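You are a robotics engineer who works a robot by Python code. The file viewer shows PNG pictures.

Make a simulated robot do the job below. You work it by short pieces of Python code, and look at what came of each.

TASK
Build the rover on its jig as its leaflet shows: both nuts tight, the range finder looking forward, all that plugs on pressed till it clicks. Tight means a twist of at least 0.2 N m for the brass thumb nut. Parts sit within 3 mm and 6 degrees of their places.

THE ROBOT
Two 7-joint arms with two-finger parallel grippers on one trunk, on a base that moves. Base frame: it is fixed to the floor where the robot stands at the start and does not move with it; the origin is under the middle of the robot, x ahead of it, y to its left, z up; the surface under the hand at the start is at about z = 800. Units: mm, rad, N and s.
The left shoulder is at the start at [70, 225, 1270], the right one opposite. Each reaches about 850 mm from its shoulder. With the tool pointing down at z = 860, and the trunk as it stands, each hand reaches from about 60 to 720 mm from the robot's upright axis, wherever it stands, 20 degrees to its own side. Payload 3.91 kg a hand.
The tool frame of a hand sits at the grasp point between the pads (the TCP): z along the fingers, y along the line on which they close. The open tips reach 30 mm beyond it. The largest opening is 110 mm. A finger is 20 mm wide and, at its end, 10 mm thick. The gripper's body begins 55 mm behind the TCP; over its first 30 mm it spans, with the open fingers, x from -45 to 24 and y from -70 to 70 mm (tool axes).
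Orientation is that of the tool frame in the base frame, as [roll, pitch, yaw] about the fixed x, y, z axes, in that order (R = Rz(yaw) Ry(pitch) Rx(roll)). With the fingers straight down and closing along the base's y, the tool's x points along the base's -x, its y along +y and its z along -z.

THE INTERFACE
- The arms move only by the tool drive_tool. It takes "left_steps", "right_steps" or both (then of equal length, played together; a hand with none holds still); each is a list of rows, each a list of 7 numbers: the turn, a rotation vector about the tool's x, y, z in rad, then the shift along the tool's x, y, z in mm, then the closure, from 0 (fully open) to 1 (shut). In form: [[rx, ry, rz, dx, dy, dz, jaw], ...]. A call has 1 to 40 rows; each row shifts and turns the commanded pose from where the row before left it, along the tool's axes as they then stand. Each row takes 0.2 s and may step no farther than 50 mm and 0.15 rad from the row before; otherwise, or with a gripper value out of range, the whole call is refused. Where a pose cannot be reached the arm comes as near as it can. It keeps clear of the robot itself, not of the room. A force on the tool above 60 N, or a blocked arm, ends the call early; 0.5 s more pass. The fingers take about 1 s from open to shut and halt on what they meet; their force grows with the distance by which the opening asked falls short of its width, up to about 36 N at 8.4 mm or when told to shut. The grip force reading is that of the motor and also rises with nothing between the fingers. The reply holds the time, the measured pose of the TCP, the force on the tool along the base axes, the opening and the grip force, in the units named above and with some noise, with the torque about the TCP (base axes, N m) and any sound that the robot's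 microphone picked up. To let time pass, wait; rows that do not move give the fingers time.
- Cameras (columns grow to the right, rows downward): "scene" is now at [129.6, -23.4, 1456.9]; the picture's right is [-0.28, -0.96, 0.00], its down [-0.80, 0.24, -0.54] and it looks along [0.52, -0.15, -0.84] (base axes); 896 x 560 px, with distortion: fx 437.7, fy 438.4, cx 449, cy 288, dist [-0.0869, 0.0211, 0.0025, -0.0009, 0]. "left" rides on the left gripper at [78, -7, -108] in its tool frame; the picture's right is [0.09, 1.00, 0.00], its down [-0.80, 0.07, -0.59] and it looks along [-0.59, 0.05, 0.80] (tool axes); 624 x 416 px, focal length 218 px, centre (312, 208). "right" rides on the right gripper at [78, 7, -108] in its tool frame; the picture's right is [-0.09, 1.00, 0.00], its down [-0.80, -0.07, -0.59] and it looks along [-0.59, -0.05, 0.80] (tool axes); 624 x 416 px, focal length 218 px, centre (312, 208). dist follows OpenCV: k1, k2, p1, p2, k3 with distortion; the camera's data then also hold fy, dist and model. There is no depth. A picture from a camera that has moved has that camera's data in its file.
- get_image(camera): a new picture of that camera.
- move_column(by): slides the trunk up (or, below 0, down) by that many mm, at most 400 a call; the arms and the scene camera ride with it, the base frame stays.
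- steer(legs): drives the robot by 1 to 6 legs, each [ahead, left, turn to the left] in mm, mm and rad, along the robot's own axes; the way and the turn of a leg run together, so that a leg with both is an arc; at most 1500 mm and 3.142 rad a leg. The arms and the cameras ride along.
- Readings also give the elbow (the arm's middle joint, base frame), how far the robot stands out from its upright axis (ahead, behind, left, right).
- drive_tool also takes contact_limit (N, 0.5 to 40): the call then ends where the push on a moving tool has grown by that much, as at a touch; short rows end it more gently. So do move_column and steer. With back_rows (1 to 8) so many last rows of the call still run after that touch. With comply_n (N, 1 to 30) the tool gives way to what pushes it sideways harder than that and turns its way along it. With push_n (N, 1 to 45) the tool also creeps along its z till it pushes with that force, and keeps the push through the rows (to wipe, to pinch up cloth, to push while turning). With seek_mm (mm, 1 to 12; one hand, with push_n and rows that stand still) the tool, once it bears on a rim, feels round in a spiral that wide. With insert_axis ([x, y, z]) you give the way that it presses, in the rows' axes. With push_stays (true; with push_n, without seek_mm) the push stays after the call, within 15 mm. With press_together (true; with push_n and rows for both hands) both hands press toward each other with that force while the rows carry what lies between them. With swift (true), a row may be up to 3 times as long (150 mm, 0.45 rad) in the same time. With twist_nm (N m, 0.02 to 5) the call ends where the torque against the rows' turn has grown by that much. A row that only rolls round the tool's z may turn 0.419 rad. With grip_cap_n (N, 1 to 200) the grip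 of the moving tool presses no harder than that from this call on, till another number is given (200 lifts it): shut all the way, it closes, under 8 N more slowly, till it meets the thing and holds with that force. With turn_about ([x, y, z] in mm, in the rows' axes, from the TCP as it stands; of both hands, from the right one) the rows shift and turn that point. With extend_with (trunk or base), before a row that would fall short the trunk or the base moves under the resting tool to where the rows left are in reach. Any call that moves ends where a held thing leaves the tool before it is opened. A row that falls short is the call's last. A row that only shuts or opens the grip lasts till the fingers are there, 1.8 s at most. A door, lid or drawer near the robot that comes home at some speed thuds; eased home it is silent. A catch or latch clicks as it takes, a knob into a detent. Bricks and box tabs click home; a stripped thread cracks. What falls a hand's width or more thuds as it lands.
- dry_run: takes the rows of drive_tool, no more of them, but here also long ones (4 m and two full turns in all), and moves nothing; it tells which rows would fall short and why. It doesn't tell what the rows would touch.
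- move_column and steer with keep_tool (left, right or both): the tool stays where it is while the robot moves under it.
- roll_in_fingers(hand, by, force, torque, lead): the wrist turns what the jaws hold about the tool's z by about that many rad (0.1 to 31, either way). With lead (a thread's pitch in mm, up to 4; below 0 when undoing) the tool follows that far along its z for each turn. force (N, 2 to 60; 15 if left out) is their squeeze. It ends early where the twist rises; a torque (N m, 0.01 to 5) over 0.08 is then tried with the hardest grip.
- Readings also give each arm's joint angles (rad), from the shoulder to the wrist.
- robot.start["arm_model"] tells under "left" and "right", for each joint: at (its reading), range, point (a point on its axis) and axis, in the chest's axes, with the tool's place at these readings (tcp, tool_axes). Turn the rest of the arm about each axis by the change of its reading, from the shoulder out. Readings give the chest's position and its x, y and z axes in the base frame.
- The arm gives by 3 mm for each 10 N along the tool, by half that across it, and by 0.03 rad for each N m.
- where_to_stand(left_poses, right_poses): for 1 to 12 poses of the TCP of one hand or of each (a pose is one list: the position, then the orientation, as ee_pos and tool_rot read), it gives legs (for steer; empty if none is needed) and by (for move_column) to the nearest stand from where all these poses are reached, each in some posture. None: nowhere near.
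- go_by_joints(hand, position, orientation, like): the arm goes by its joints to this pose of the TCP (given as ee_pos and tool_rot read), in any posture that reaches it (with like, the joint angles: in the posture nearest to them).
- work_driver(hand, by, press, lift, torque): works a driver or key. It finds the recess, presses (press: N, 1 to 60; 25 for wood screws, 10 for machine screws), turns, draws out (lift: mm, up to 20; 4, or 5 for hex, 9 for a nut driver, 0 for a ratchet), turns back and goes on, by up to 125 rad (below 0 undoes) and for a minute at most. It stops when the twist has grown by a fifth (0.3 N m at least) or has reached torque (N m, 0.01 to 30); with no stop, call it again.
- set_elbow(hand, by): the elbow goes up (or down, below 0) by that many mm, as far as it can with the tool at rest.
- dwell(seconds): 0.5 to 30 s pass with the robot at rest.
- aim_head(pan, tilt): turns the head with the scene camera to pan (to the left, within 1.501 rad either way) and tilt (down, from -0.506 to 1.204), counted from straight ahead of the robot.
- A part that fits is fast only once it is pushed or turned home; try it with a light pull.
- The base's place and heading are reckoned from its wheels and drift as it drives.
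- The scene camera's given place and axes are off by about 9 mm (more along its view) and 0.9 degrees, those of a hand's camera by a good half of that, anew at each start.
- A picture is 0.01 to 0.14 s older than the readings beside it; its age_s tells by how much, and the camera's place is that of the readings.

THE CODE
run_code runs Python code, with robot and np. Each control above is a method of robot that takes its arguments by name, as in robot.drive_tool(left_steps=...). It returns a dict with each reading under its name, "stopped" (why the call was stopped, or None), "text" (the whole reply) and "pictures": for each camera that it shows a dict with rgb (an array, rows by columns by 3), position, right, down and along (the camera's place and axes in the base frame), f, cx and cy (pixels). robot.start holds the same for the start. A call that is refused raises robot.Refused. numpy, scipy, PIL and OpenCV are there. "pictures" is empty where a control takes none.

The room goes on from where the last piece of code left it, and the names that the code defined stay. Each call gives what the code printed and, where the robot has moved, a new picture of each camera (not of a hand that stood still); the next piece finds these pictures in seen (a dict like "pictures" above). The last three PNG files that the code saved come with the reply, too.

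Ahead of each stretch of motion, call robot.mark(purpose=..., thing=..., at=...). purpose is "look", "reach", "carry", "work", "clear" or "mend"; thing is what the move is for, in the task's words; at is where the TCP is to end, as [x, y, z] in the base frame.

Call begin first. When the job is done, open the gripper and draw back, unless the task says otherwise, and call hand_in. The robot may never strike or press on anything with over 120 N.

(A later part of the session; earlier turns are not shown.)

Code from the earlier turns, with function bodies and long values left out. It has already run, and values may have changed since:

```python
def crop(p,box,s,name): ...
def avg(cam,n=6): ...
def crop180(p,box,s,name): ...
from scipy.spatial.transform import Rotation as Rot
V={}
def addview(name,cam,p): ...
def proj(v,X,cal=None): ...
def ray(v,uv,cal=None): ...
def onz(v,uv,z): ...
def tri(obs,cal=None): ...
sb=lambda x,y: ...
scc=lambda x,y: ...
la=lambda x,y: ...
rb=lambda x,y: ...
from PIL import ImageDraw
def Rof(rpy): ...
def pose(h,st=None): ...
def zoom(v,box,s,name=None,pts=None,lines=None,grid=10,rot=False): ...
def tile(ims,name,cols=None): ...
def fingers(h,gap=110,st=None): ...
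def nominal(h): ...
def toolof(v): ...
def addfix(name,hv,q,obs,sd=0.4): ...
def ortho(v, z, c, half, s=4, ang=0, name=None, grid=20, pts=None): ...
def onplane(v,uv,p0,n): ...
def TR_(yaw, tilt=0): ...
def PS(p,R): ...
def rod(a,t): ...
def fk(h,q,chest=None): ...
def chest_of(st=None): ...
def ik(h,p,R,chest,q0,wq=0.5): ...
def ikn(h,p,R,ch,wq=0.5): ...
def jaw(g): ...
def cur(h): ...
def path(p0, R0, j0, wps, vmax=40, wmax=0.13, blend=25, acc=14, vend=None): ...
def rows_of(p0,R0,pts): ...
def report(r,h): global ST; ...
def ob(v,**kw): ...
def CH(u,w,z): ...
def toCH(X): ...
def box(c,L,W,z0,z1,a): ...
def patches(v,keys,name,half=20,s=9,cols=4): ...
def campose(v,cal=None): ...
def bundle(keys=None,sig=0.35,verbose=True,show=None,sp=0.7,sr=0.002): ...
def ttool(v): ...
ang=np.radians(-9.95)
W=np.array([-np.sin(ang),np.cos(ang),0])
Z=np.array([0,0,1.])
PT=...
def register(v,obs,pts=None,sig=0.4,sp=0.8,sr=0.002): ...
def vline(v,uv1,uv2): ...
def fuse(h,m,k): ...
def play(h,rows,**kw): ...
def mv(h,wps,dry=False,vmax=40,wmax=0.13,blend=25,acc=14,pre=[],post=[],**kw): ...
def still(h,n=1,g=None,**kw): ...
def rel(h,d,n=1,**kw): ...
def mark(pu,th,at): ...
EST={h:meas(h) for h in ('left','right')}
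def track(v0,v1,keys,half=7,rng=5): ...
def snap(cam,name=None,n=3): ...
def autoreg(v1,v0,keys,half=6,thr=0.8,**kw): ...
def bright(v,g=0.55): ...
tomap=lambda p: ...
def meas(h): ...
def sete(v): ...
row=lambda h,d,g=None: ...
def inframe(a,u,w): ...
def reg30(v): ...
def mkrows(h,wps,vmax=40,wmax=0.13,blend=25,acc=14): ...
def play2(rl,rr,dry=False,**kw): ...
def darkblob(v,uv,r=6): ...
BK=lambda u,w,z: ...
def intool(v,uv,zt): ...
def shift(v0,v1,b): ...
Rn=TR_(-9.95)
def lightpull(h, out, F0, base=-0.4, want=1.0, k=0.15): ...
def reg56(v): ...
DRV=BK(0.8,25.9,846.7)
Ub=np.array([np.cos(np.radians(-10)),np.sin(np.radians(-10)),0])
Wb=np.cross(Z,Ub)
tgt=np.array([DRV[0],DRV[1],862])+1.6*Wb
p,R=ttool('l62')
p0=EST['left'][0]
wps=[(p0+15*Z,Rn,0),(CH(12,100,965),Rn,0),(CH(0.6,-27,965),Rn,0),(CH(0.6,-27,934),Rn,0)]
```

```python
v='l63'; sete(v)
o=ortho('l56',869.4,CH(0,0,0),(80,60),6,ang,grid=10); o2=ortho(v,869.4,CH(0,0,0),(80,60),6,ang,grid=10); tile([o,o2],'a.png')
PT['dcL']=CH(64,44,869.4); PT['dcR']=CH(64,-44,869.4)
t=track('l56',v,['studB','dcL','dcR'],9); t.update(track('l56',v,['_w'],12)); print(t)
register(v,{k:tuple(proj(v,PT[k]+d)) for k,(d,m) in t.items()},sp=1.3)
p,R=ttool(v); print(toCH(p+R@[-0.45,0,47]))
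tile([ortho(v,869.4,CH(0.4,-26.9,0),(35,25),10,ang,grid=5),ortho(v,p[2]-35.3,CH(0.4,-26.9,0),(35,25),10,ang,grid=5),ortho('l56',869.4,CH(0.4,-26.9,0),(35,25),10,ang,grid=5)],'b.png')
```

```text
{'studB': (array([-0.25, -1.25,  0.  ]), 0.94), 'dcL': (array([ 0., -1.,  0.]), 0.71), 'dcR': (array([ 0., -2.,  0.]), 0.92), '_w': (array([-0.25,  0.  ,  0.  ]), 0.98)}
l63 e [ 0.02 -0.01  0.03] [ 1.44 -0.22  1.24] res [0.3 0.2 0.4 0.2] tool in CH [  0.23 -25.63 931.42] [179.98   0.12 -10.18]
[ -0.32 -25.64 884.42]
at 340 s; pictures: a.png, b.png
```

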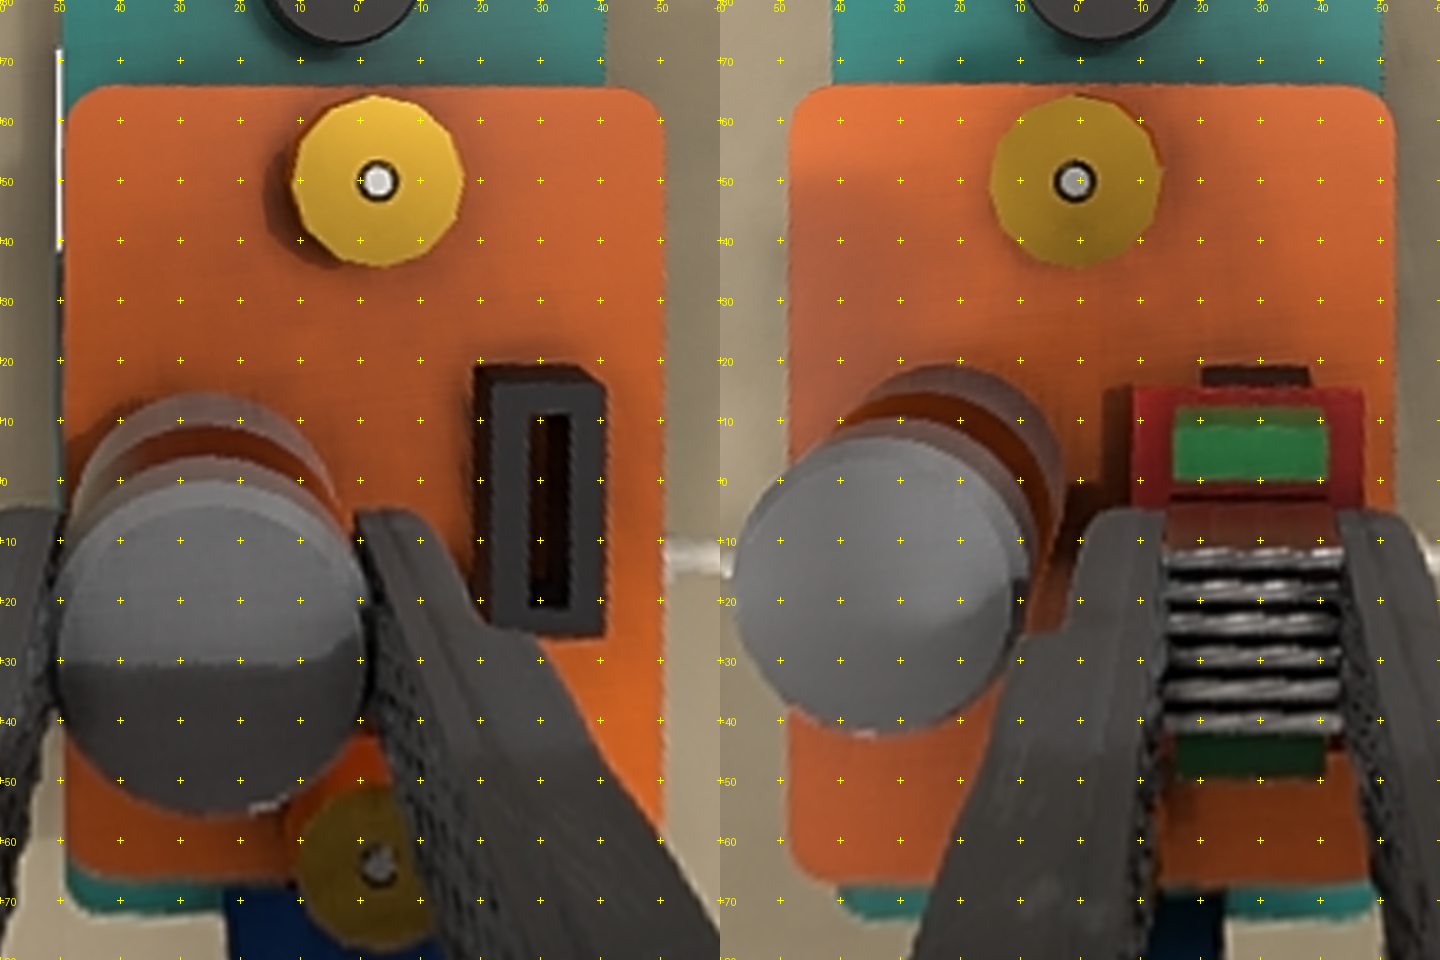

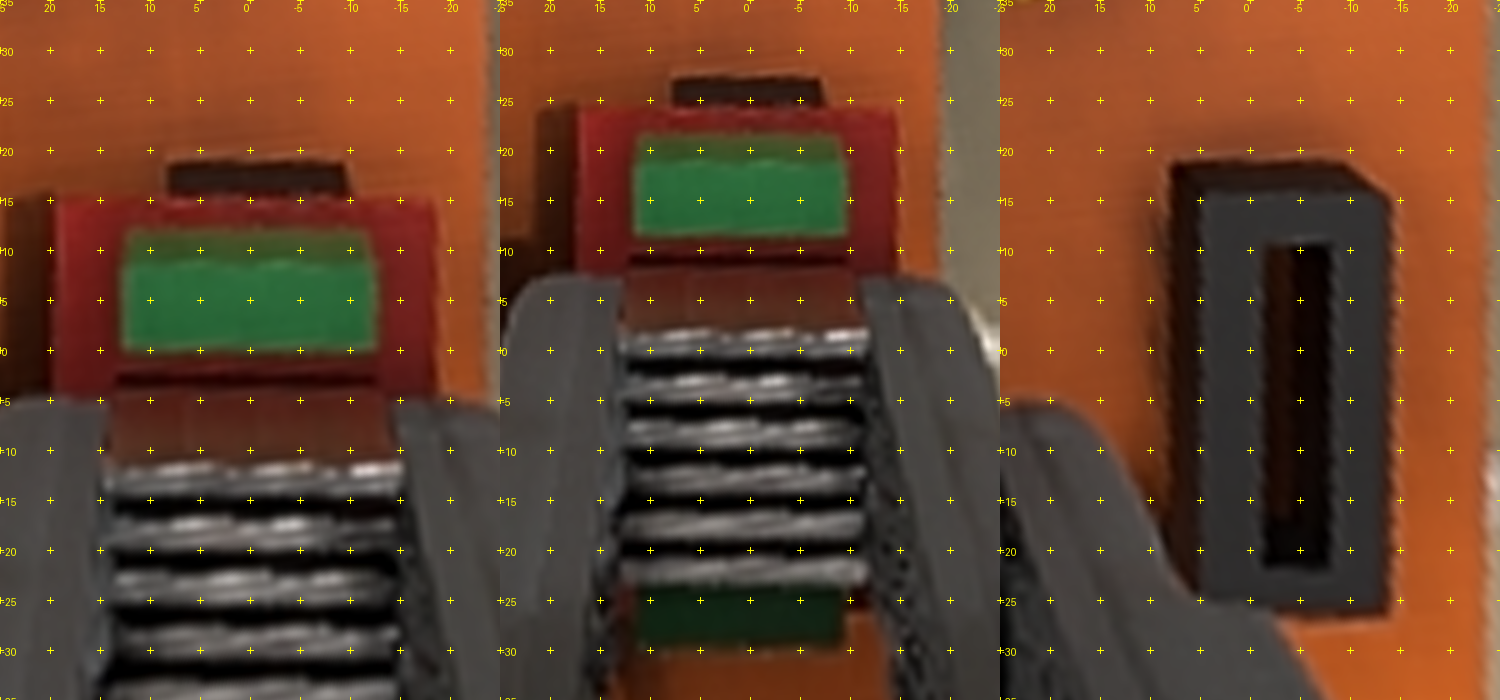

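```python
rows=[row('left',-1.6*W-0.5*Z),row('left',[0,0,0])]+[row('left',-1.5*Z)]*12
r=play('left',rows,contact_limit=10)
EST['left']=meas('left'); print(toCH(EST['left'][0]))
def regd(v):
    sete(v); t=track('l56',v,['studB','dcL','dcR'],9); t.update(track('l56',v,['_w'],12)); print(t)
    register(v,{k:tuple(proj(v,PT[k]+d)) for k,(d,m) in t.items()},sp=1.3)
    p,R=ttool(v); print(toCH(p+R@[-0.45,0,47])); return p
snap('left','l64'); v='l64'; p=regd(v)
tile([ortho(v,869.4,CH(0.4,-26.9,0),(35,25),10,ang,grid=5),ortho(v,p[2]-35.3,CH(0.4,-26.9,0),(35,25),10,ang,grid=5)],'b.png')
```

```text
t 342.7 stop None | tcp [ 530.6 -160.2  917.7] rpy [179.9   0.  -10. ] read [531.4, -158.9, 916.8] F [-0.9, -0.9, 4.5] T [-0.06, 0.0, -0.04] gap 20.5 36.3 q [1.941, -0.037, -1.932, 1.662, -1.161, 0.333, -0.054] ["left joints allow a turn about the tool's z of: [2.793, -3.142]", 'heard: snap']
[  0.63 -29.26 917.74]
{'studB': (array([-0.25, -1.5 ,  0.  ]), 0.93), 'dcL': (array([-0.25, -1.5 ,  0.  ]), 0.69), 'dcR': (array([ 0., -2.,  0.]), 0.92), '_w': (array([-0.75, -0.75,  0.  ]), 0.98)}
l64 e [-0.01 -0.01 -0.2 ] [ 1.52  0.32 -0.69] res [0.3 0.3 0.4 0.1] tool in CH [  0.43 -27.42 916.98] [179.89   0.04 -10.2 ]
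[ -0.05 -27.51 869.98]
at 343 s; pictures: scene, left, b.png
```

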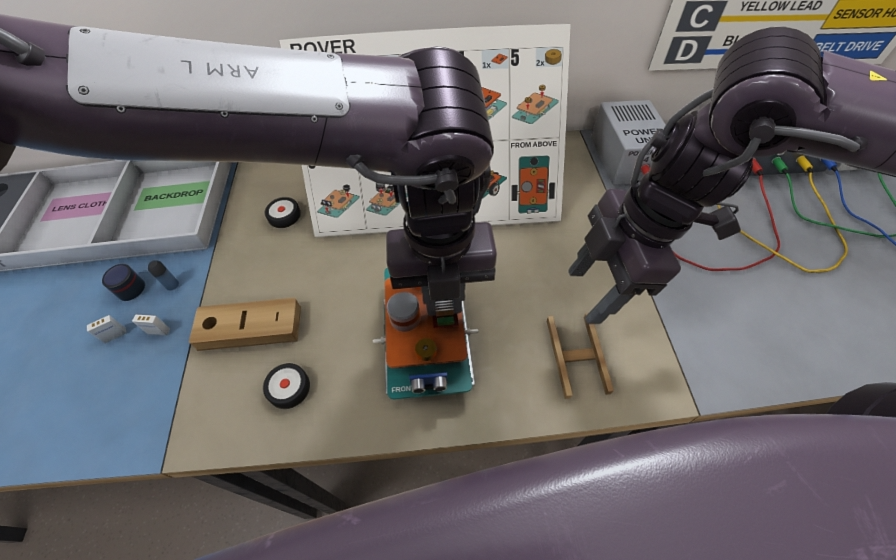

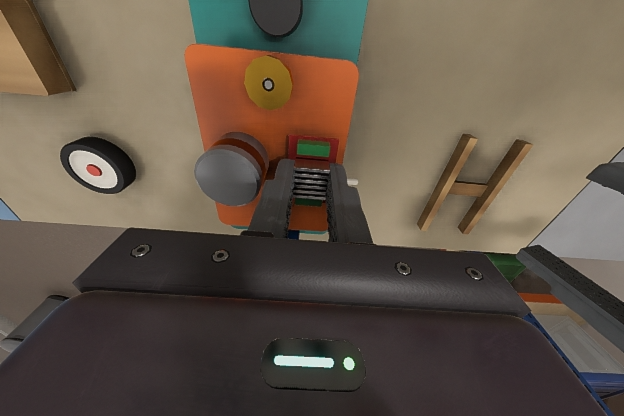

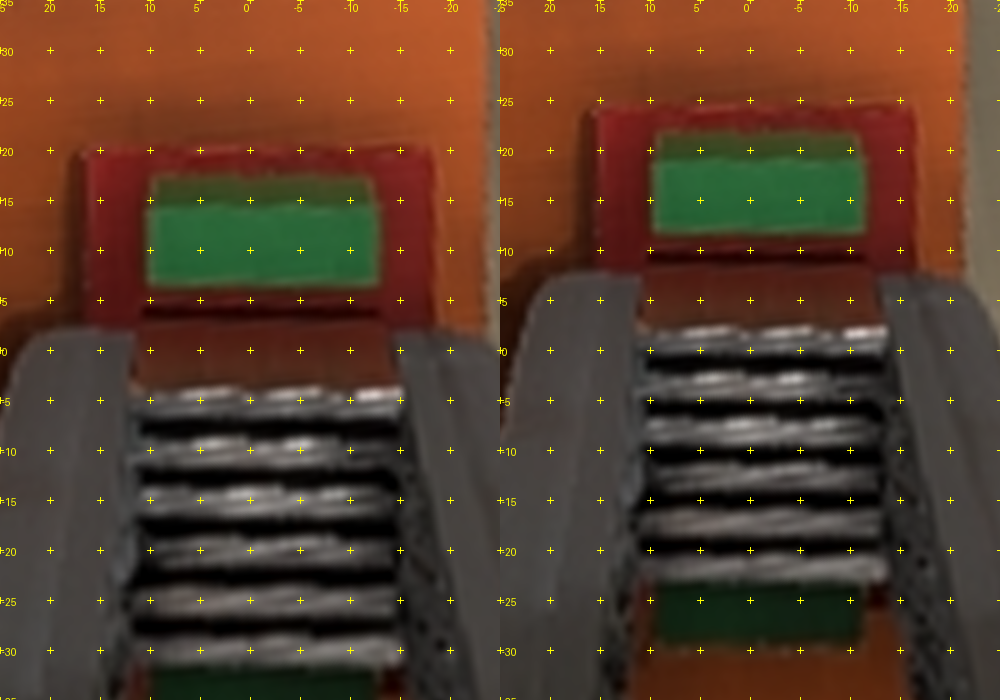

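```python
mark('work','motor driver',CH(0.4,-27.4,917.5))
r=play('left',[row('left',0.95*Z)]*2+[row('left',[0,0,0])]*3)
ims=[]
for k in ('l64','l63','l59','l58','l56','l54','l55','l49'):
    uv=proj(k,PT['wh1']-[0,0,8]); print(k,uv); hh=50
    ims.append(zoom(bright(k),(uv[0]-hh,uv[1]-hh,uv[0]+hh,uv[1]+hh),4.8))
tile(ims,'a.png',4)
ims=[]
for k,w in (('l60',62),('l61',62),('l62',62),('l54',62),('l55',62),('r58',-62),('l59',-62),('s58',-62)):
    uv=proj(k,CH(-19.5,w,853)); print(k,uv); hh=24
    ims.append(zoom(k,(uv[0]-hh,uv[1]-hh,uv[0]+hh,uv[1]+hh),10))
tile(ims,'b.png',4)
```

```text
t 343.8 stop None | tcp [ 530.9 -159.9  917.7] rpy [179.9   0.1 -10. ] read [531.6, -158.5, 916.8] F [-2.6, -2.1, 1.6] T [-0.12, -0.06, 0.02] gap 20.5 36.0 q [1.943, -0.033, -1.932, 1.663, -1.161, 0.333, -0.056] ["left joints allow a turn about the tool's z of: [2.793, -3.142]"]
l64 [ 99.17 166.53]
l63 [111.45 160.29]
l59 [148.17 169.69]
l58 [153.71 166.24]
l56 [158.94 164.34]
l54 [241.57 247.42]
l55 [233.49 267.24]
l49 [408.25 241.91]
l60 [515.82 257.4 ]
l61 [542.12 281.34]
l62 [541.35 281.28]
l54 [378.54 270.6 ]
l55 [386.02 298.29]
r58 [326.81 230.41]
l59 [408.87 184.98]
s58 [472.54 331.92]
at 344 s; pictures: scene, a.png, b.png
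```

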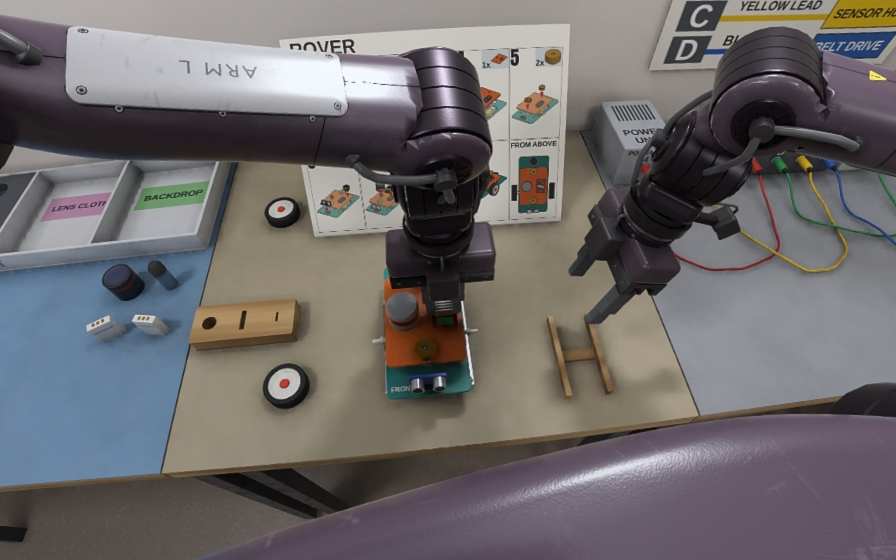

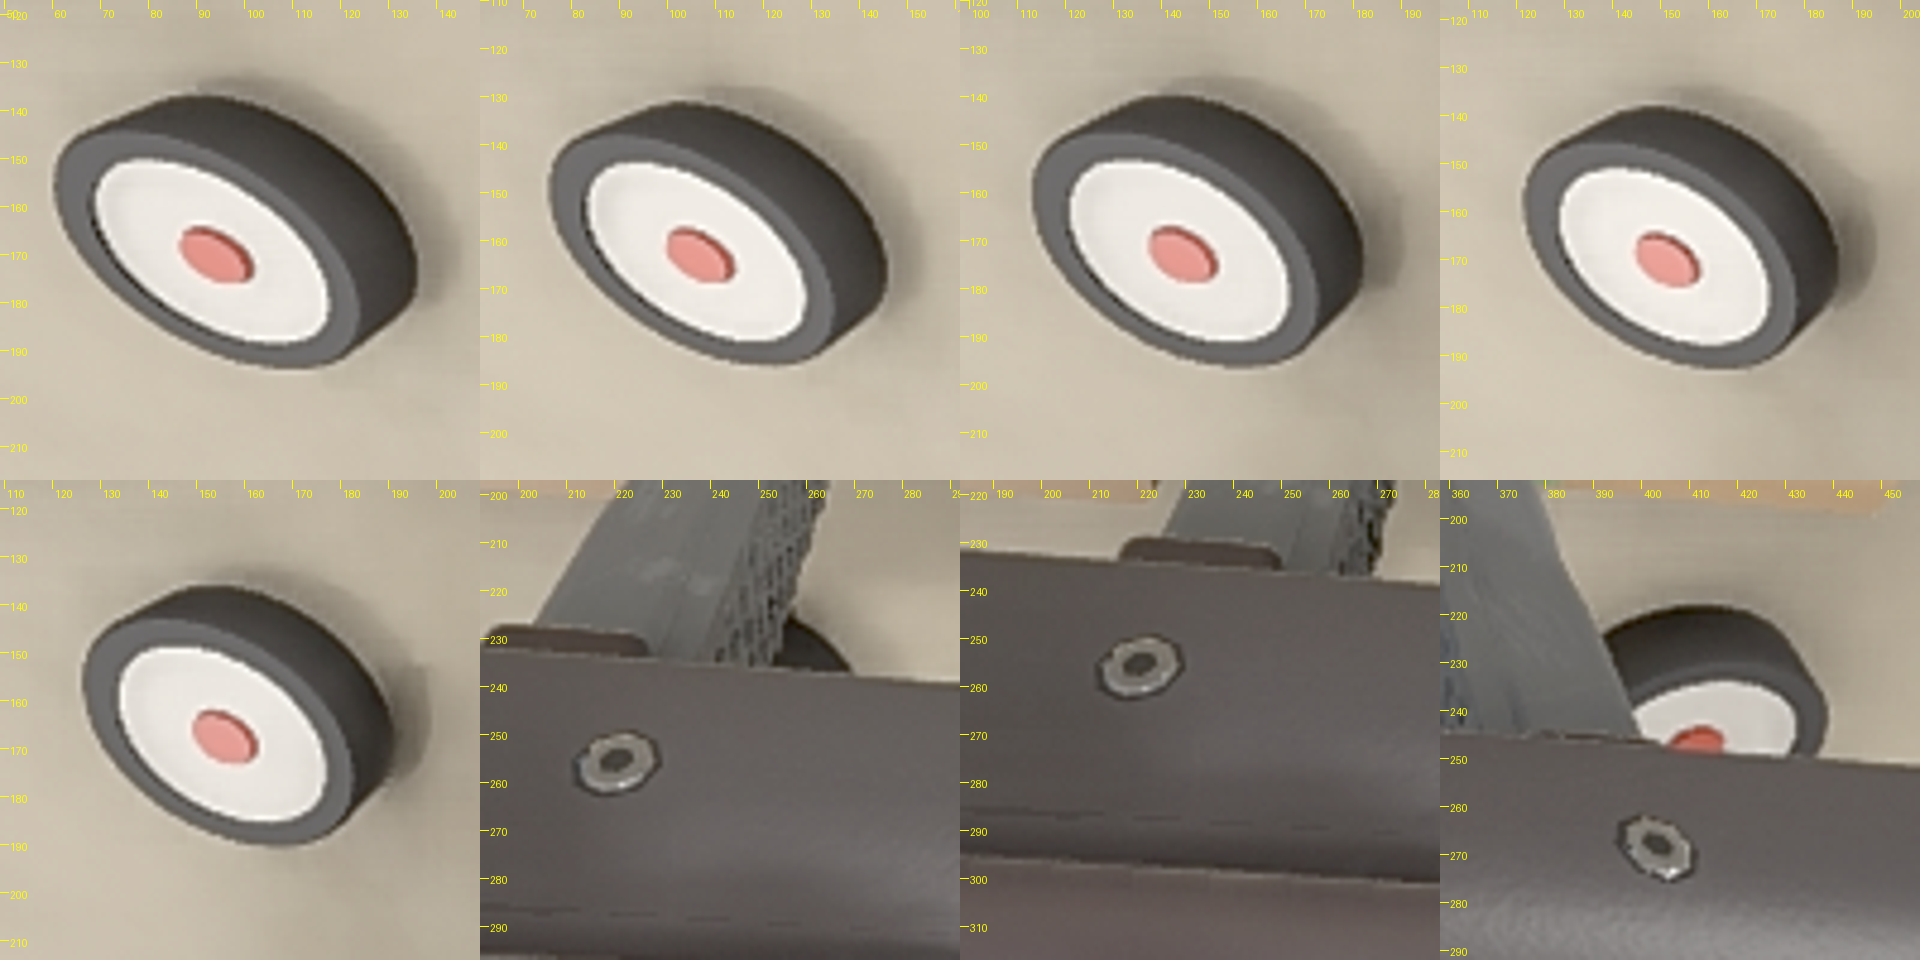

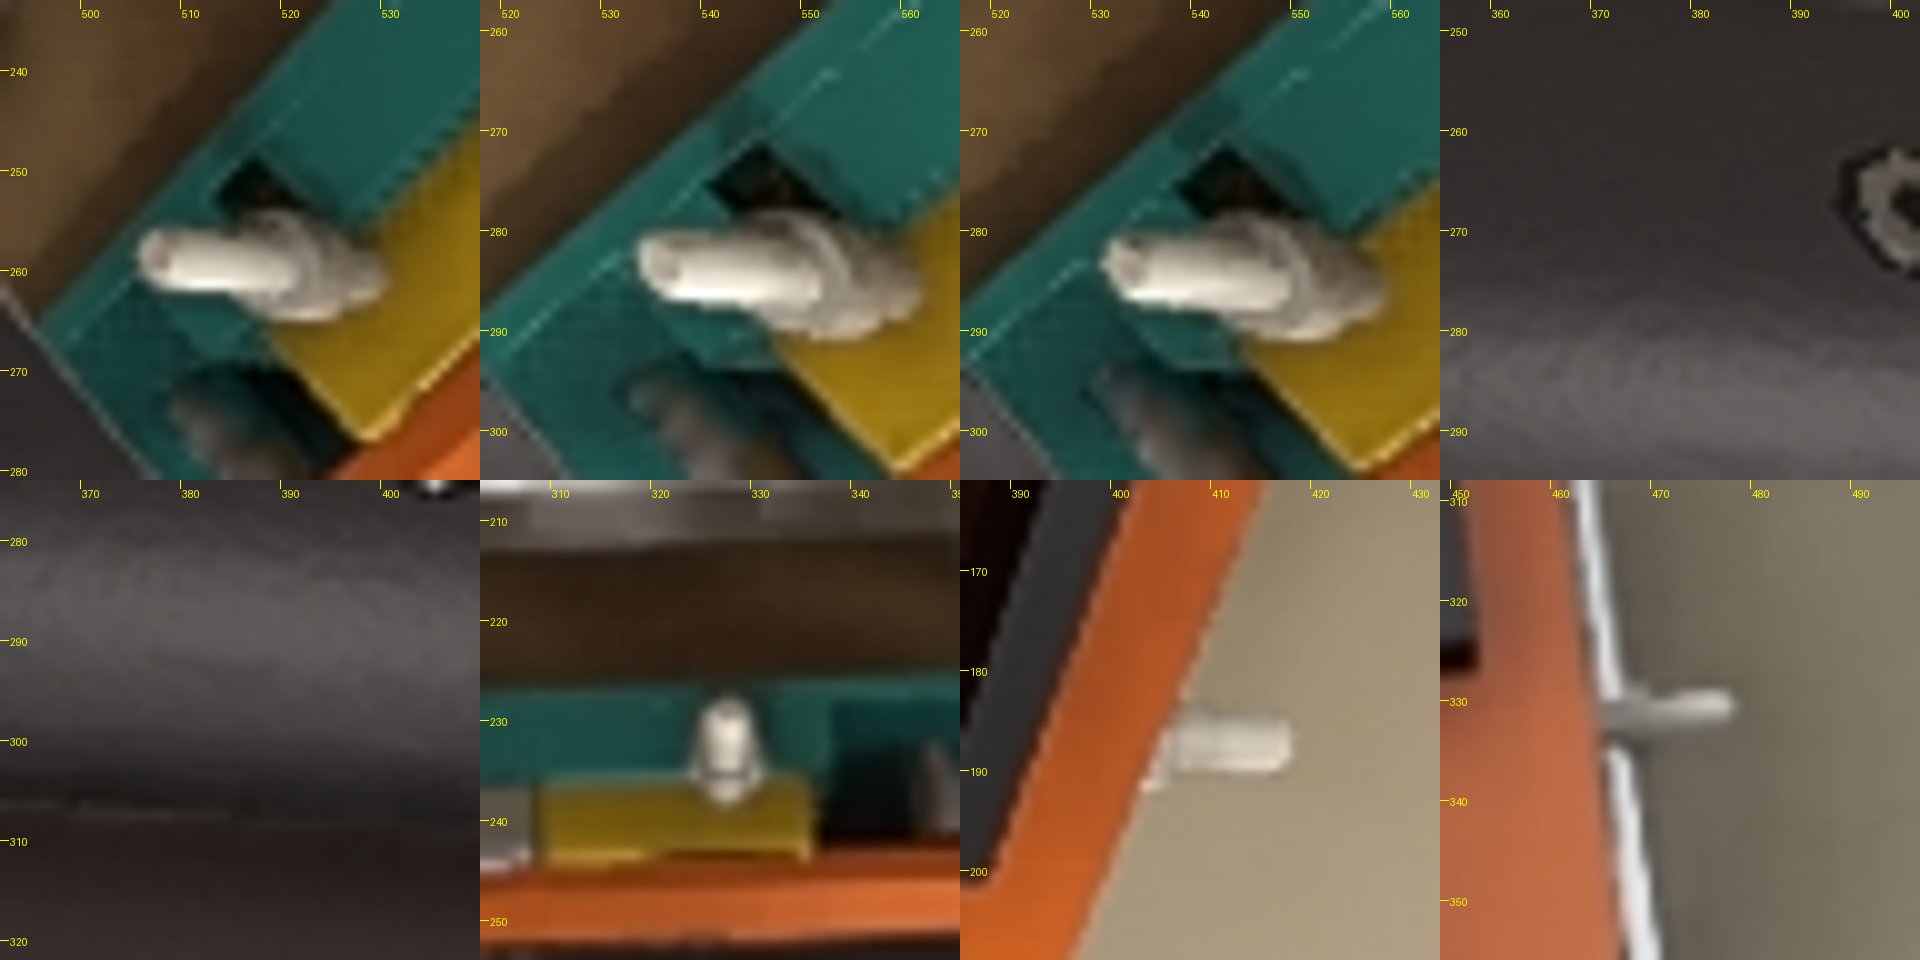

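```python
r=play('left',[row('left',1.0*Z)]+[row('left',[0,0,0])]*3)
def circ(c,r,n=Z,k=60):
    n=np.array(n,float); a=np.cross(n,[1,0.1,0.2]); a/=np.linalg.norm(a); b=np.cross(n,a)
    t=np.linspace(0,2*np.pi,k+1); return np.array(c)+r*(np.cos(t)[:,None]*a+np.sin(t)[:,None]*b)
def redc(v,X,hh=14):
    uv=proj(v,X); x0,y0=int(uv[0]-hh),int(uv[1]-hh)
    if x0<0 or y0<0 or x0+2*hh>V[v]['rgb'].shape[1] or y0+2*hh>V[v]['rgb'].shape[0]: return None
    a=V[v]['rgb'][y0:y0+2*hh,x0:x0+2*hh].astype(float); m=a[...,0]-(a[...,1]+a[...,2])/2
    if m.max()<60: return None
    wgt=np.clip((m-0.3*m.max())/(0.4*m.max()),0,1); yy,xx=np.mgrid[:2*hh,:2*hh]
    return np.array([x0+.5+(wgt*xx).sum()/wgt.sum(),y0+.5+(wgt*yy).sum()/wgt.sum()]),wgt.sum()
for k in V:
    if k[0] in 'ls' and k[1:].isdigit():
        c=redc(k,PT['wh1'])
        if c is not None: print(k,c[0],round(c[1]),onz(k,c[0],818.4),campose(V[k],None)[1])
```

```text
t 344.7 stop None | tcp [ 530.9 -159.8  917.7] rpy [179.9   0.1 -10. ] read [531.6, -158.5, 916.8] F [-2.1, -0.5, -0.1] T [-0.14, -0.11, 0.04] gap 20.5 36.3 q [1.943, -0.033, -1.93, 1.663, -1.162, 0.333, -0.054] ["left joints allow a turn about the tool's z of: [2.793, -3.142]"]
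s0 [347.11 321.1 ] 36 [519.42  65.74 818.4 ] [ 124.81  -12.86 1455.14]
l0 [281.   107.45] 45 [520.08  65.75 818.4 ] [ 428.62  113.55 1225.21]
s1 [347.14 321.28] 35 [519.52  65.9  818.4 ] [ 126.21  -12.46 1454.94]
l1 [280.77 107.71] 45 [519.61  65.8  818.4 ] [ 428.3   113.55 1224.89]
s4 [347.5  321.16] 36 [519.09  65.38 818.4 ] [ 126.44  -11.55 1454.65]
s7 [347.02 321.25] 35 [519.45  65.83 818.4 ] [ 126.31  -12.76 1454.64]
l7 [280.88 107.75] 45 [520.58  65.4  818.4 ] [ 428.89  113.79 1226.36]
l8 [280.53 107.75] 45 [518.63  65.66 818.4 ] [ 427.8   114.73 1224.48]
s8 [346.67 319.11] 36 [519.21  65.28 818.4 ] [ 125.45  -11.85 1448.55]
s14 [346.77 321.05] 35 [519.47  65.83 818.4 ] [ 125.31  -13.46 1454.44]
l14 [280.87 107.74] 45 [518.19  66.19 818.4 ] [ 427.84  114.43 1224.57]
s15 [291.33 449.36] 82 [519.11  66.69 818.4 ] [ 342.07  -97.19 1364.36]
s18 [285.83 383.87] 64 [519.37  65.54 818.4 ] [ 255.28  -96.95 1362.53]
s19 [285.57 383.65] 64 [519.41  65.58 818.4 ] [ 255.47  -96.77 1361.51]
s20 [285.62 383.58] 63 [519.38  65.56 818.4 ] [ 255.21  -96.76 1361.74]
s21 [285.58 383.66] 64 [519.28  65.46 818.4 ] [ 255.3   -96.96 1361.64]
s22 [285.7  383.54] 63 [519.36  65.46 818.4 ] [ 255.3   -96.56 1361.64]
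s24 [285.36 383.61] 64 [519.78  65.15 818.4 ] [ 255.04  -97.96 1362.07]
s26 [286.01 383.65] 63 [519.14  65.49 818.4 ] [ 255.79  -96.08 1361.83]
s27 [286.01 383.61] 63 [519.84  65.12 818.4 ] [ 255.74  -96.46 1362.06]
s28 [285.36 383.69] 63 [519.82  65.17 818.4 ] [ 254.44  -98.46 1362.87]
s30 [285.97 383.51] 63 [519.05  65.64 818.4 ] [ 255.71  -95.94 1361.07]
s31 [285.89 383.54] 63 [519.04  65.69 818.4 ] [ 255.71  -96.04 1361.07]
s33 [285.9  383.53] 64 [519.83  65.14 818.4 ] [ 255.84  -96.46 1361.66]
s34 [285.67 382.86] 65 [520.04  64.9  818.4 ] [ 254.34  -97.26 1361.36]
s36 [284.83 383.83] 64 [519.69  65.27 818.4 ] [ 255.23  -98.96 1361.88]
s38 [284.57 383.78] 64 [519.8   65.31 818.4 ] [ 255.03  -99.46 1361.88]
l39 [190.62 162.07] 171 [519.57  65.61 818.4 ] [629.38 135.58 988.5 ]
s39 [285.1  383.59] 64 [519.82  65.25 818.4 ] [ 255.14  -98.26 1361.77]
l40 [175.74 176.3 ] 206 [519.38  65.04 818.4 ] [629.05 135.63 962.57]
l41 [191.75 162.01] 168 [519.4   64.53 818.4 ] [629.25 135.61 988.87]
s41 [285.5  383.85] 65 [519.71  65.18 818.4 ] [ 254.94  -98.16 1362.87]
l42 [60.46 83.49] 295 [519.93  66.49 818.4 ] [ 526.63 -123.1  1002.96]
s42 [284.61 383.38] 63 [519.78  65.16 818.4 ] [ 254.13  -99.56 1361.68]
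l43 [50.66 78.88] 318 [519.97  66.58 818.4 ] [ 523.04 -125.99 1001.11]
l44 [38.07 80.63] 351 [520.09  66.28 818.4 ] [ 523.41 -126.12  991.02]
l45 [40.86 78.85] 317 [519.65  62.81 818.4 ] [ 522.13 -128.01  991.98]
l46 [50.69 78.63] 316 [519.96  66.35 818.4 ] [ 523.21 -127.1  1001.32]
l47 [38.7  80.35] 348 [520.09  66.12 818.4 ] [ 524.51 -126.82  990.46]
l48 [38.21 80.28] 334 [518.59  64.15 818.4 ] [ 522.16 -127.6   990.05]
l49 [412.33 246.19] 40 [520.97  64.08 818.4 ] [704.94 158.8  986.62]
s49 [285.67 383.41] 62 [519.52  65.3  818.4 ] [ 254.88  -97.31 1361.88]
l51 [406.79 246.11] 34 [519.17  65.06 818.4 ] [708.88 155.46 991.17]
s51 [285.59 383.35] 63 [519.89  65.02 818.4 ] [ 254.94  -97.56 1361.86]
s52 [284.47 383.77] 65 [519.74  65.38 818.4 ] [ 255.43  -99.26 1361.18]
s53 [284.6  383.21] 65 [519.7   65.29 818.4 ] [ 253.54  -99.35 1361.57]
s54 [284.8  383.36] 63 [519.91  65.17 818.4 ] [ 255.14  -98.66 1360.97]
l56 [155.72 167.9 ] 107 [519.15  64.58 818.4 ] [ 610.06 -114.92 1031.28]
s56 [284.7  383.56] 64 [519.72  65.19 818.4 ] [ 254.93  -99.06 1361.27]
l57 [151.05 170.53] 104 [519.05  64.8  818.4 ] [ 610.8  -118.67 1028.41]
s57 [284.54 383.6 ] 65 [519.19  65.47 818.4 ] [ 254.41  -99.14 1361.12]
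l58 [151.06 170.52] 104 [518.31  64.23 818.4 ] [ 610.58 -120.26 1029.51]
s58 [284.55 383.59] 64 [519.73  65.21 818.4 ] [ 254.94  -99.26 1361.18]
l59 [144.26 173.38] 117 [519.39  64.65 818.4 ] [ 608.98 -118.15 1016.28]
l63 [106.56 163.56] 108 [519.42  64.9  818.4 ] [ 602.48 -166.14 1032.96]
s63 [284.44 383.55] 64 [519.83  65.24 818.4 ] [ 254.53  -99.76 1361.58]
l64 [ 93.67 170.53] 118 [519.    65.22 818.4 ] [ 602.25 -167.78 1018.61]
at 345 s; pictures: scene
```

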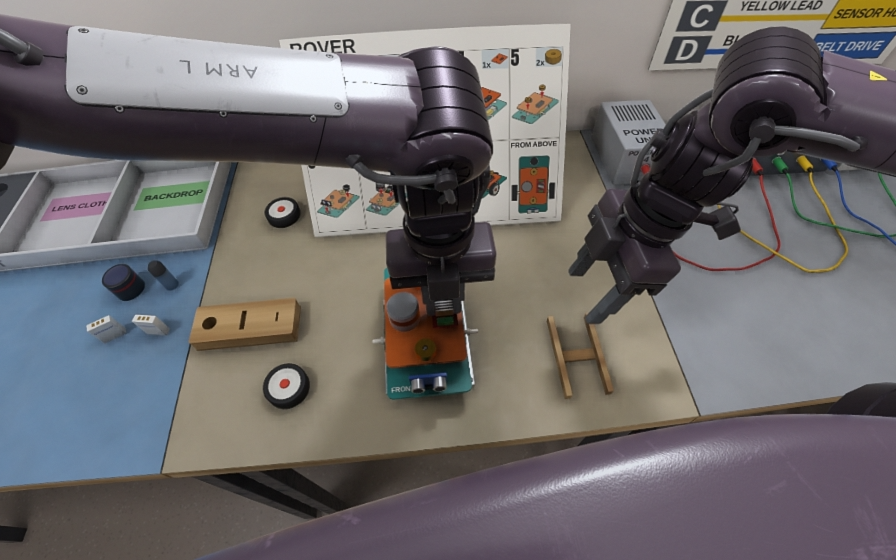

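```python
r=play('left',[row('left',0.8*Z)]+[row('left',[0,0,0])]*3)
ims=[]
for k in ('l64','l40','l42','l39'):
    c=redc(k,PT['wh1']); X=onz(k,c[0],818.4)
    uv=proj(k,X-[0,0,8]); hh=60
    ims.append(zoom(bright(k),(uv[0]-hh,uv[1]-hh,uv[0]+hh,uv[1]+hh),7,lines=[circ(X-0.5*Z,27.5),circ(X-19.8*Z,27.5)]))
tile(ims,'a.png',2)
for k in V:
    if k[0] in 'lsr' and k[1:].isdigit() and int(k[1:])>=28:
        print(k,proj(k,CH(-19.5,68,853)),proj(k,CH(-19.5,-68,853)),toCH(campose(V[k],None)[1]))
```

```text
t 345.6 stop None | tcp [ 531.  -159.9  917.8] rpy [179.9   0.2 -10. ] read [531.7, -158.5, 916.9] F [-1.8, -0.4, -3.5] T [-0.12, 0.02, -0.01] gap 20.5 35.6 q [1.943, -0.033, -1.93, 1.663, -1.162, 0.335, -0.054] ["left joints allow a turn about the tool's z of: [2.967, -3.142]"]
r28 [-142.53  277.36] [-40.29 235.96] [  -2.25 -329.    959.93]
s28 [373.51 342.13] [477.35 331.82] [-283.74  -14.87 1362.87]
l28 [217.65  -4.57] [ 50.79 -64.65] [  -7.43  165.22 1134.99]
r29 [-193.3   300.35] [-88.88 258.75] [  -4.   -330.83  939.39]
r30 [228.93 132.2 ] [400.48 116.82] [  32.76   -3.64 1030.  ]
s30 [374.78 341.12] [478.94 330.71] [-282.92  -12.17 1361.07]
r31 [222.63 133.01] [406.31 116.54] [  29.61   -3.71 1018.12]
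s31 [374.73 341.14] [478.89 330.72] [-282.91  -12.26 1361.07]
r32 [221.9  134.82] [408.22 118.03] [  29.6    -3.02 1015.16]
r33 [230.63 107.85] [414.46 148.61] [  25.56   22.28 1012.2 ]
s33 [374.39 341.93] [478.52 331.66] [-282.71  -12.66 1361.66]
l33 [217.7   -4.61] [ 50.94 -64.55] [  -7.48  165.3  1134.96]
l34 [187.04 342.62] [131.15 370.43] [-130.67  338.95  955.24]
r34 [326.41 267.62] [326.93 228.21] [  -8.21 -318.66 1009.87]
s34 [373.88 341.43] [477.93 331.14] [-284.05  -13.71 1361.36]
l35 [180.47 361.78] [123.45 386.67] [-132.45  339.05  935.92]
l36 [210.37  36.6 ] [235.78 207.12] [  47.23   70.25 1028.83]
s36 [373.22 342.09] [477.29 331.76] [-282.87  -15.23 1361.88]
l37 [196.94  38.16] [229.78 219.4 ] [  48.08   71.51 1010.67]
l38 [262.2  -15.63] [195.85 183.21] [  15.39   62.8  1007.55]
s38 [372.94 342.09] [477.   331.73] [-282.98  -15.75 1361.88]
l39 [234.04 286.91] [245.45 342.34] [ 45.12 280.43 988.5 ]
s39 [373.51 341.94] [477.58 331.62] [-283.09  -14.55 1361.77]
l40 [226.77 309.22] [241.02 361.73] [ 44.79 280.42 962.57]
l41 [234.47 285.52] [245.67 340.8 ] [ 44.98 280.44 988.87]
s41 [373.71 342.22] [477.59 331.91] [-283.3   -14.49 1362.87]
l42 [205.38  51.68] [440.27  77.06] [ -11.39    7.89 1002.96]
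s42 [372.83 341.71] [476.84 331.34] [-283.85  -16.   1361.68]
r42 [326.24 267.45] [326.77 228.08] [  -8.03 -318.74 1009.75]
l43 [196.52  44.53] [438.25  70.87] [ -14.42    4.43 1001.11]
l44 [188.55  44.78] [447.32  72.69] [-14.04   4.36 991.02]
r44 [326.24 267.47] [326.77 228.1 ] [  -8.02 -318.73 1009.77]
l45 [184.99  42.15] [443.61  70.27] [-14.97   2.28 991.98]
r45 [326.24 267.48] [326.77 228.11] [  -8.03 -318.73 1009.77]
l46 [195.35  44.62] [436.69  71.11] [ -14.07    3.36 1001.32]
l47 [188.2   45.11] [447.75  73.12] [-12.83   3.86 990.46]
r47 [326.24 267.46] [326.77 228.09] [  -8.03 -318.74 1009.76]
l48 [183.85  40.71] [446.94  68.8 ] [-15.02   2.69 990.05]
l49 [568.63 260.81] [702.71 270.47] [115.53 316.36 986.62]
s49 [374.1  341.57] [478.11 331.27] [-283.51  -13.66 1361.88]
l50 [594.46 289.33] [742.83 299.55] [119.47 314.34 959.71]
l51 [559.25 259.34] [690.92 269.03] [119.99 313.75 991.17]
s51 [373.84 341.81] [477.87 331.52] [-283.41  -13.9  1361.86]
l52 [237.14 255.23] [365.92 264.15] [ 162.11    5.45 1004.46]
s52 [373.02 341.98] [477.22 331.62] [-282.62  -15.49 1361.18]
r52 [326.34 267.56] [326.87 228.17] [  -8.15 -318.69 1009.82]
l53 [226.41 277.3 ] [370.15 286.25] [160.17   4.28 976.38]
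s53 [372.88 341.46] [476.86 331.11] [-284.48  -15.91 1361.57]
r53 [326.32 267.53] [326.85 228.14] [  -8.12 -318.71 1009.8 ]
l54 [371.63 270.1 ] [523.5  281.03] [128.93 131.33 971.26]
s54 [373.24 341.73] [477.44 331.39] [-283.02  -14.95 1360.97]
l55 [378.21 297.81] [549.33 308.48] [128.03 130.21 945.27]
l56 [263.35 164.86] [412.42 177.55] [  69.38   30.36 1031.28]
s56 [373.07 341.81] [477.21 331.46] [-283.15  -15.37 1361.27]
r56 [326.29 267.47] [326.84 228.1 ] [  -8.12 -318.74 1009.76]
l57 [258.73 167.77] [409.15 180.41] [  70.75   26.79 1028.41]
s57 [373.02 341.36] [477.12 330.92] [-283.65  -15.55 1361.12]
l58 [257.21 167.08] [407.03 179.7 ] [  70.81   25.2  1029.51]
s58 [372.94 341.83] [477.1  331.46] [-283.12  -15.57 1361.18]
r58 [326.3  267.43] [326.84 228.07] [  -8.12 -318.76 1009.74]
l59 [256.45 171.91] [415.7  185.56] [  68.87   27.   1016.28]
l60 [509.7  256.96] [644.06 266.53] [119.58 264.71 989.77]
l61 [535.32 280.89] [684.11 290.77] [119.47 266.83 963.59]
l62 [534.54 280.82] [683.56 290.8 ] [119.   265.85 963.56]
l63 [204.76 159.9 ] [355.78 172.66] [  70.76  -21.4  1032.96]
s63 [372.74 341.87] [476.81 331.49] [-283.42  -16.13 1361.58]
l64 [195.48 167.48] [356.07 180.58] [  70.81  -23.05 1018.61]
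at 346 s; pictures: scene, a.png
```

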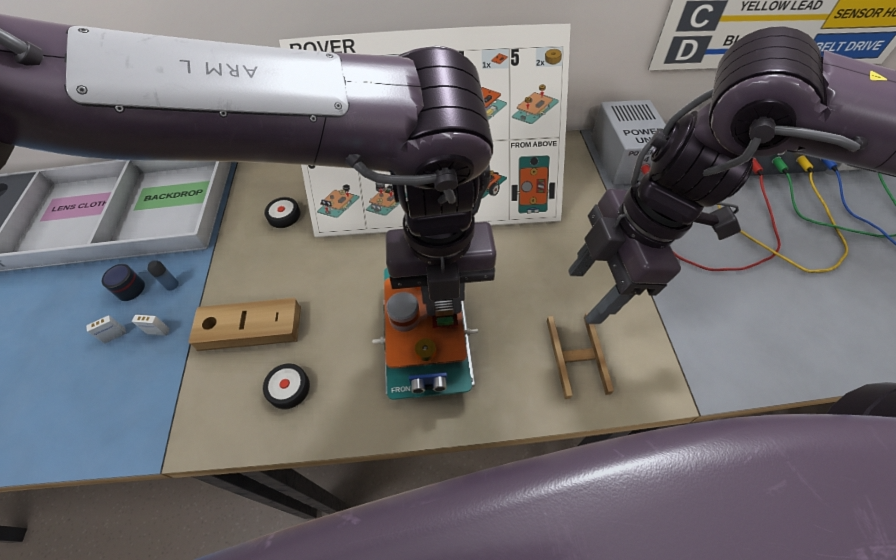

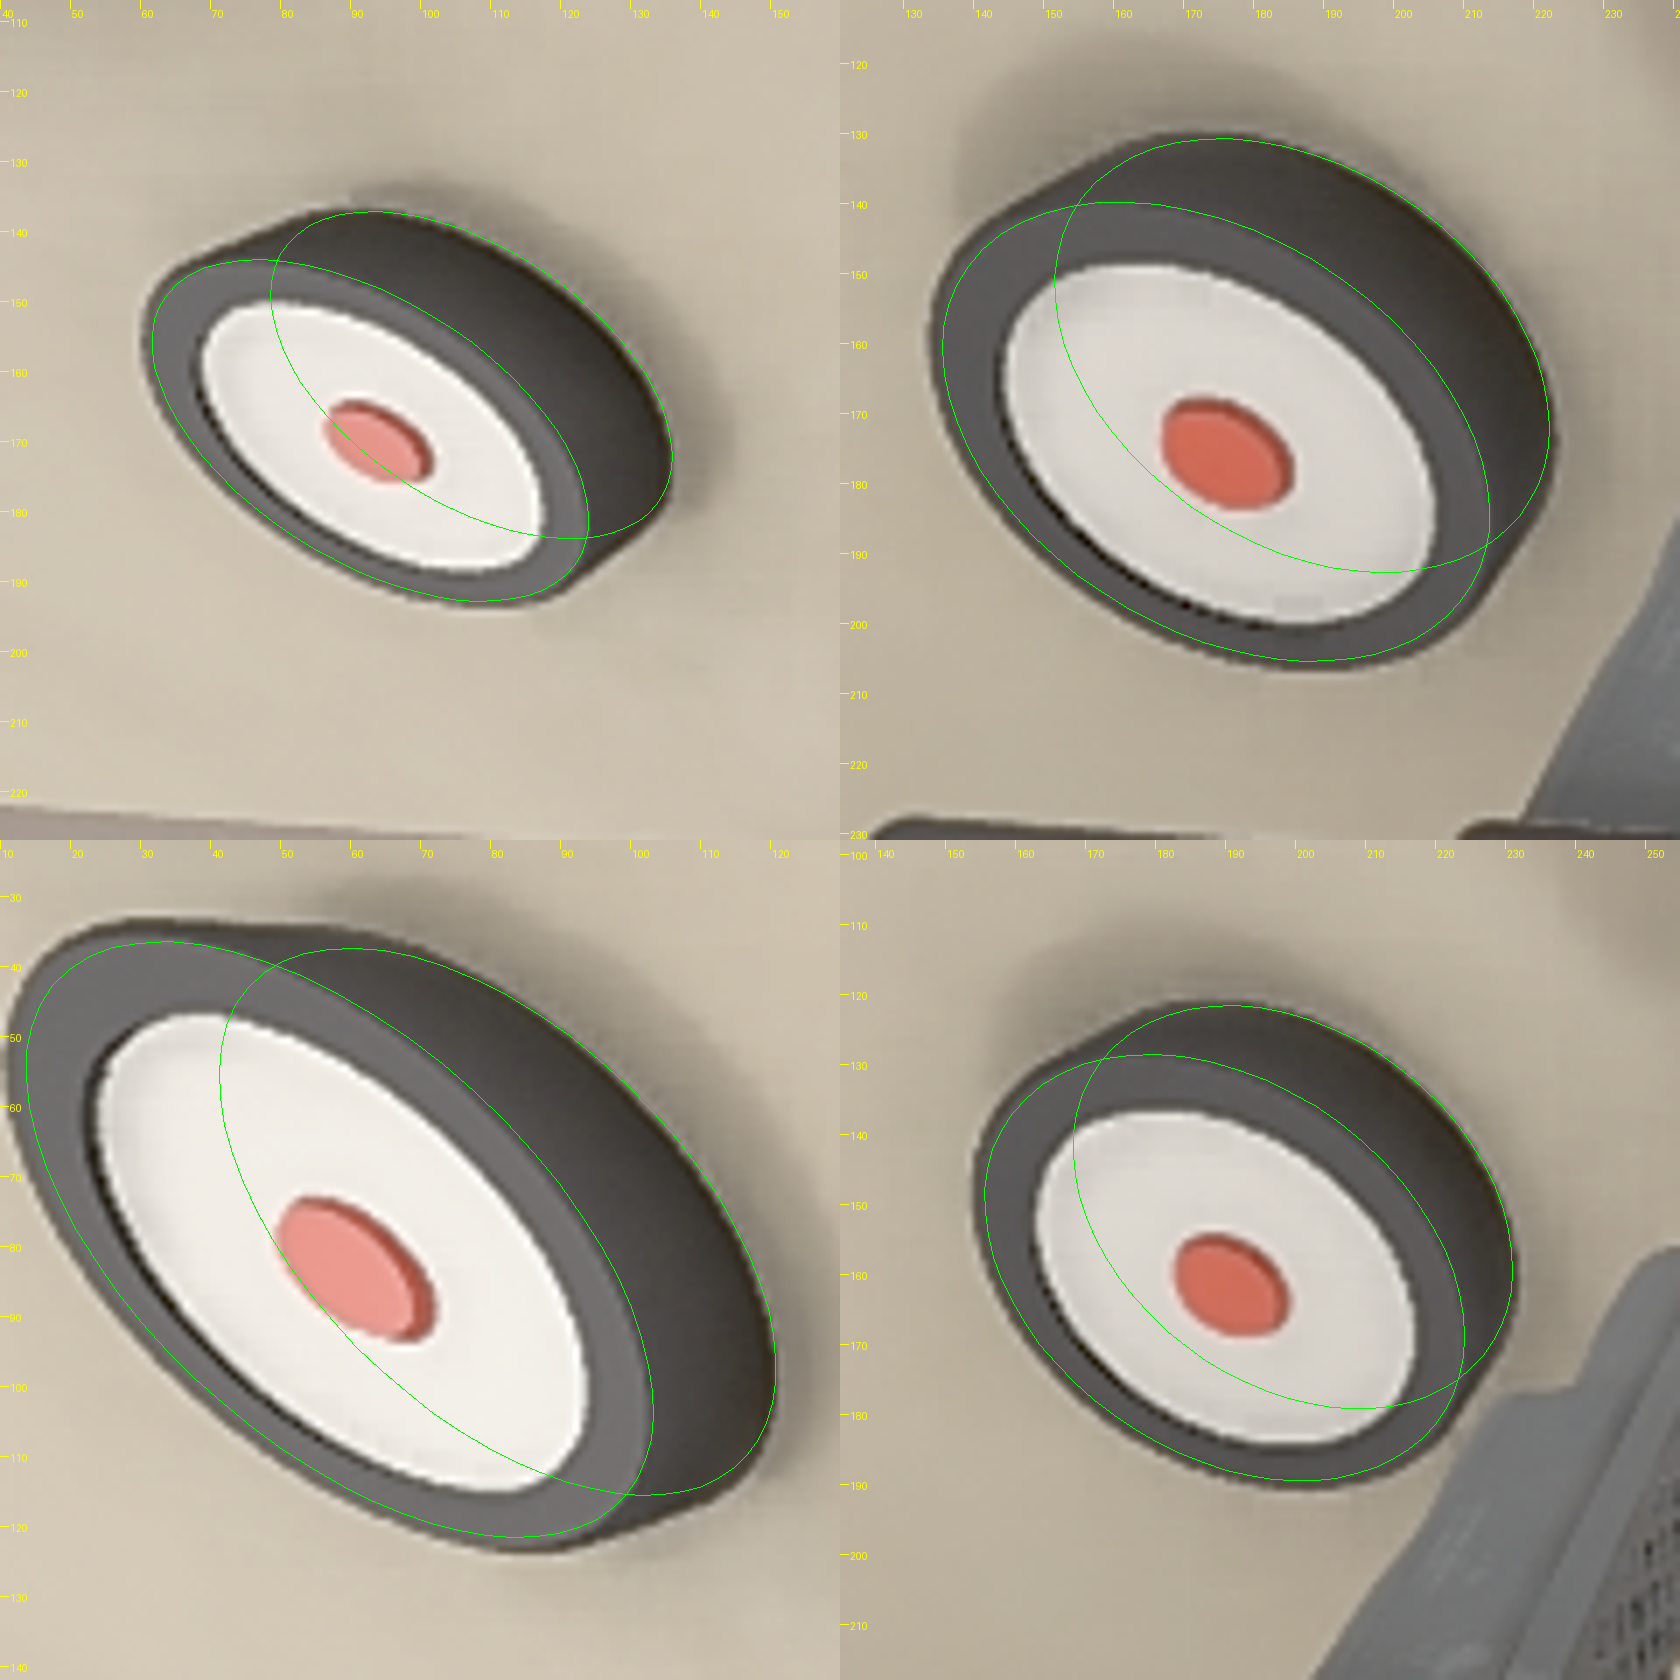

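```python
ims=[]
for k in ('l42','l47','l56','l59','s58','s63','r58','l64'):
    im=ortho(k,853,CH(-19.5,-62,0),(10,15),16,ang,grid=5); ImageDraw.Draw(im).text((200,300),k+str(toCH(campose(V[k],None)[1]).round()),fill=(0,255,255)); ims.append(im)
tile(ims,'a.png',4)
ims=[]
for k in ('l42','l47','l63','l60','s58','s63','l61','l36'):
    im=ortho(k,853,CH(-19.5,62,0),(10,15),16,ang,grid=5); ImageDraw.Draw(im).text((200,300),k+str(toCH(campose(V[k],None)[1]).round()),fill=(0,255,255)); ims.append(im)
tile(ims,'b.png',4)
```

```text
at 346 s; pictures: a.png, b.png
```

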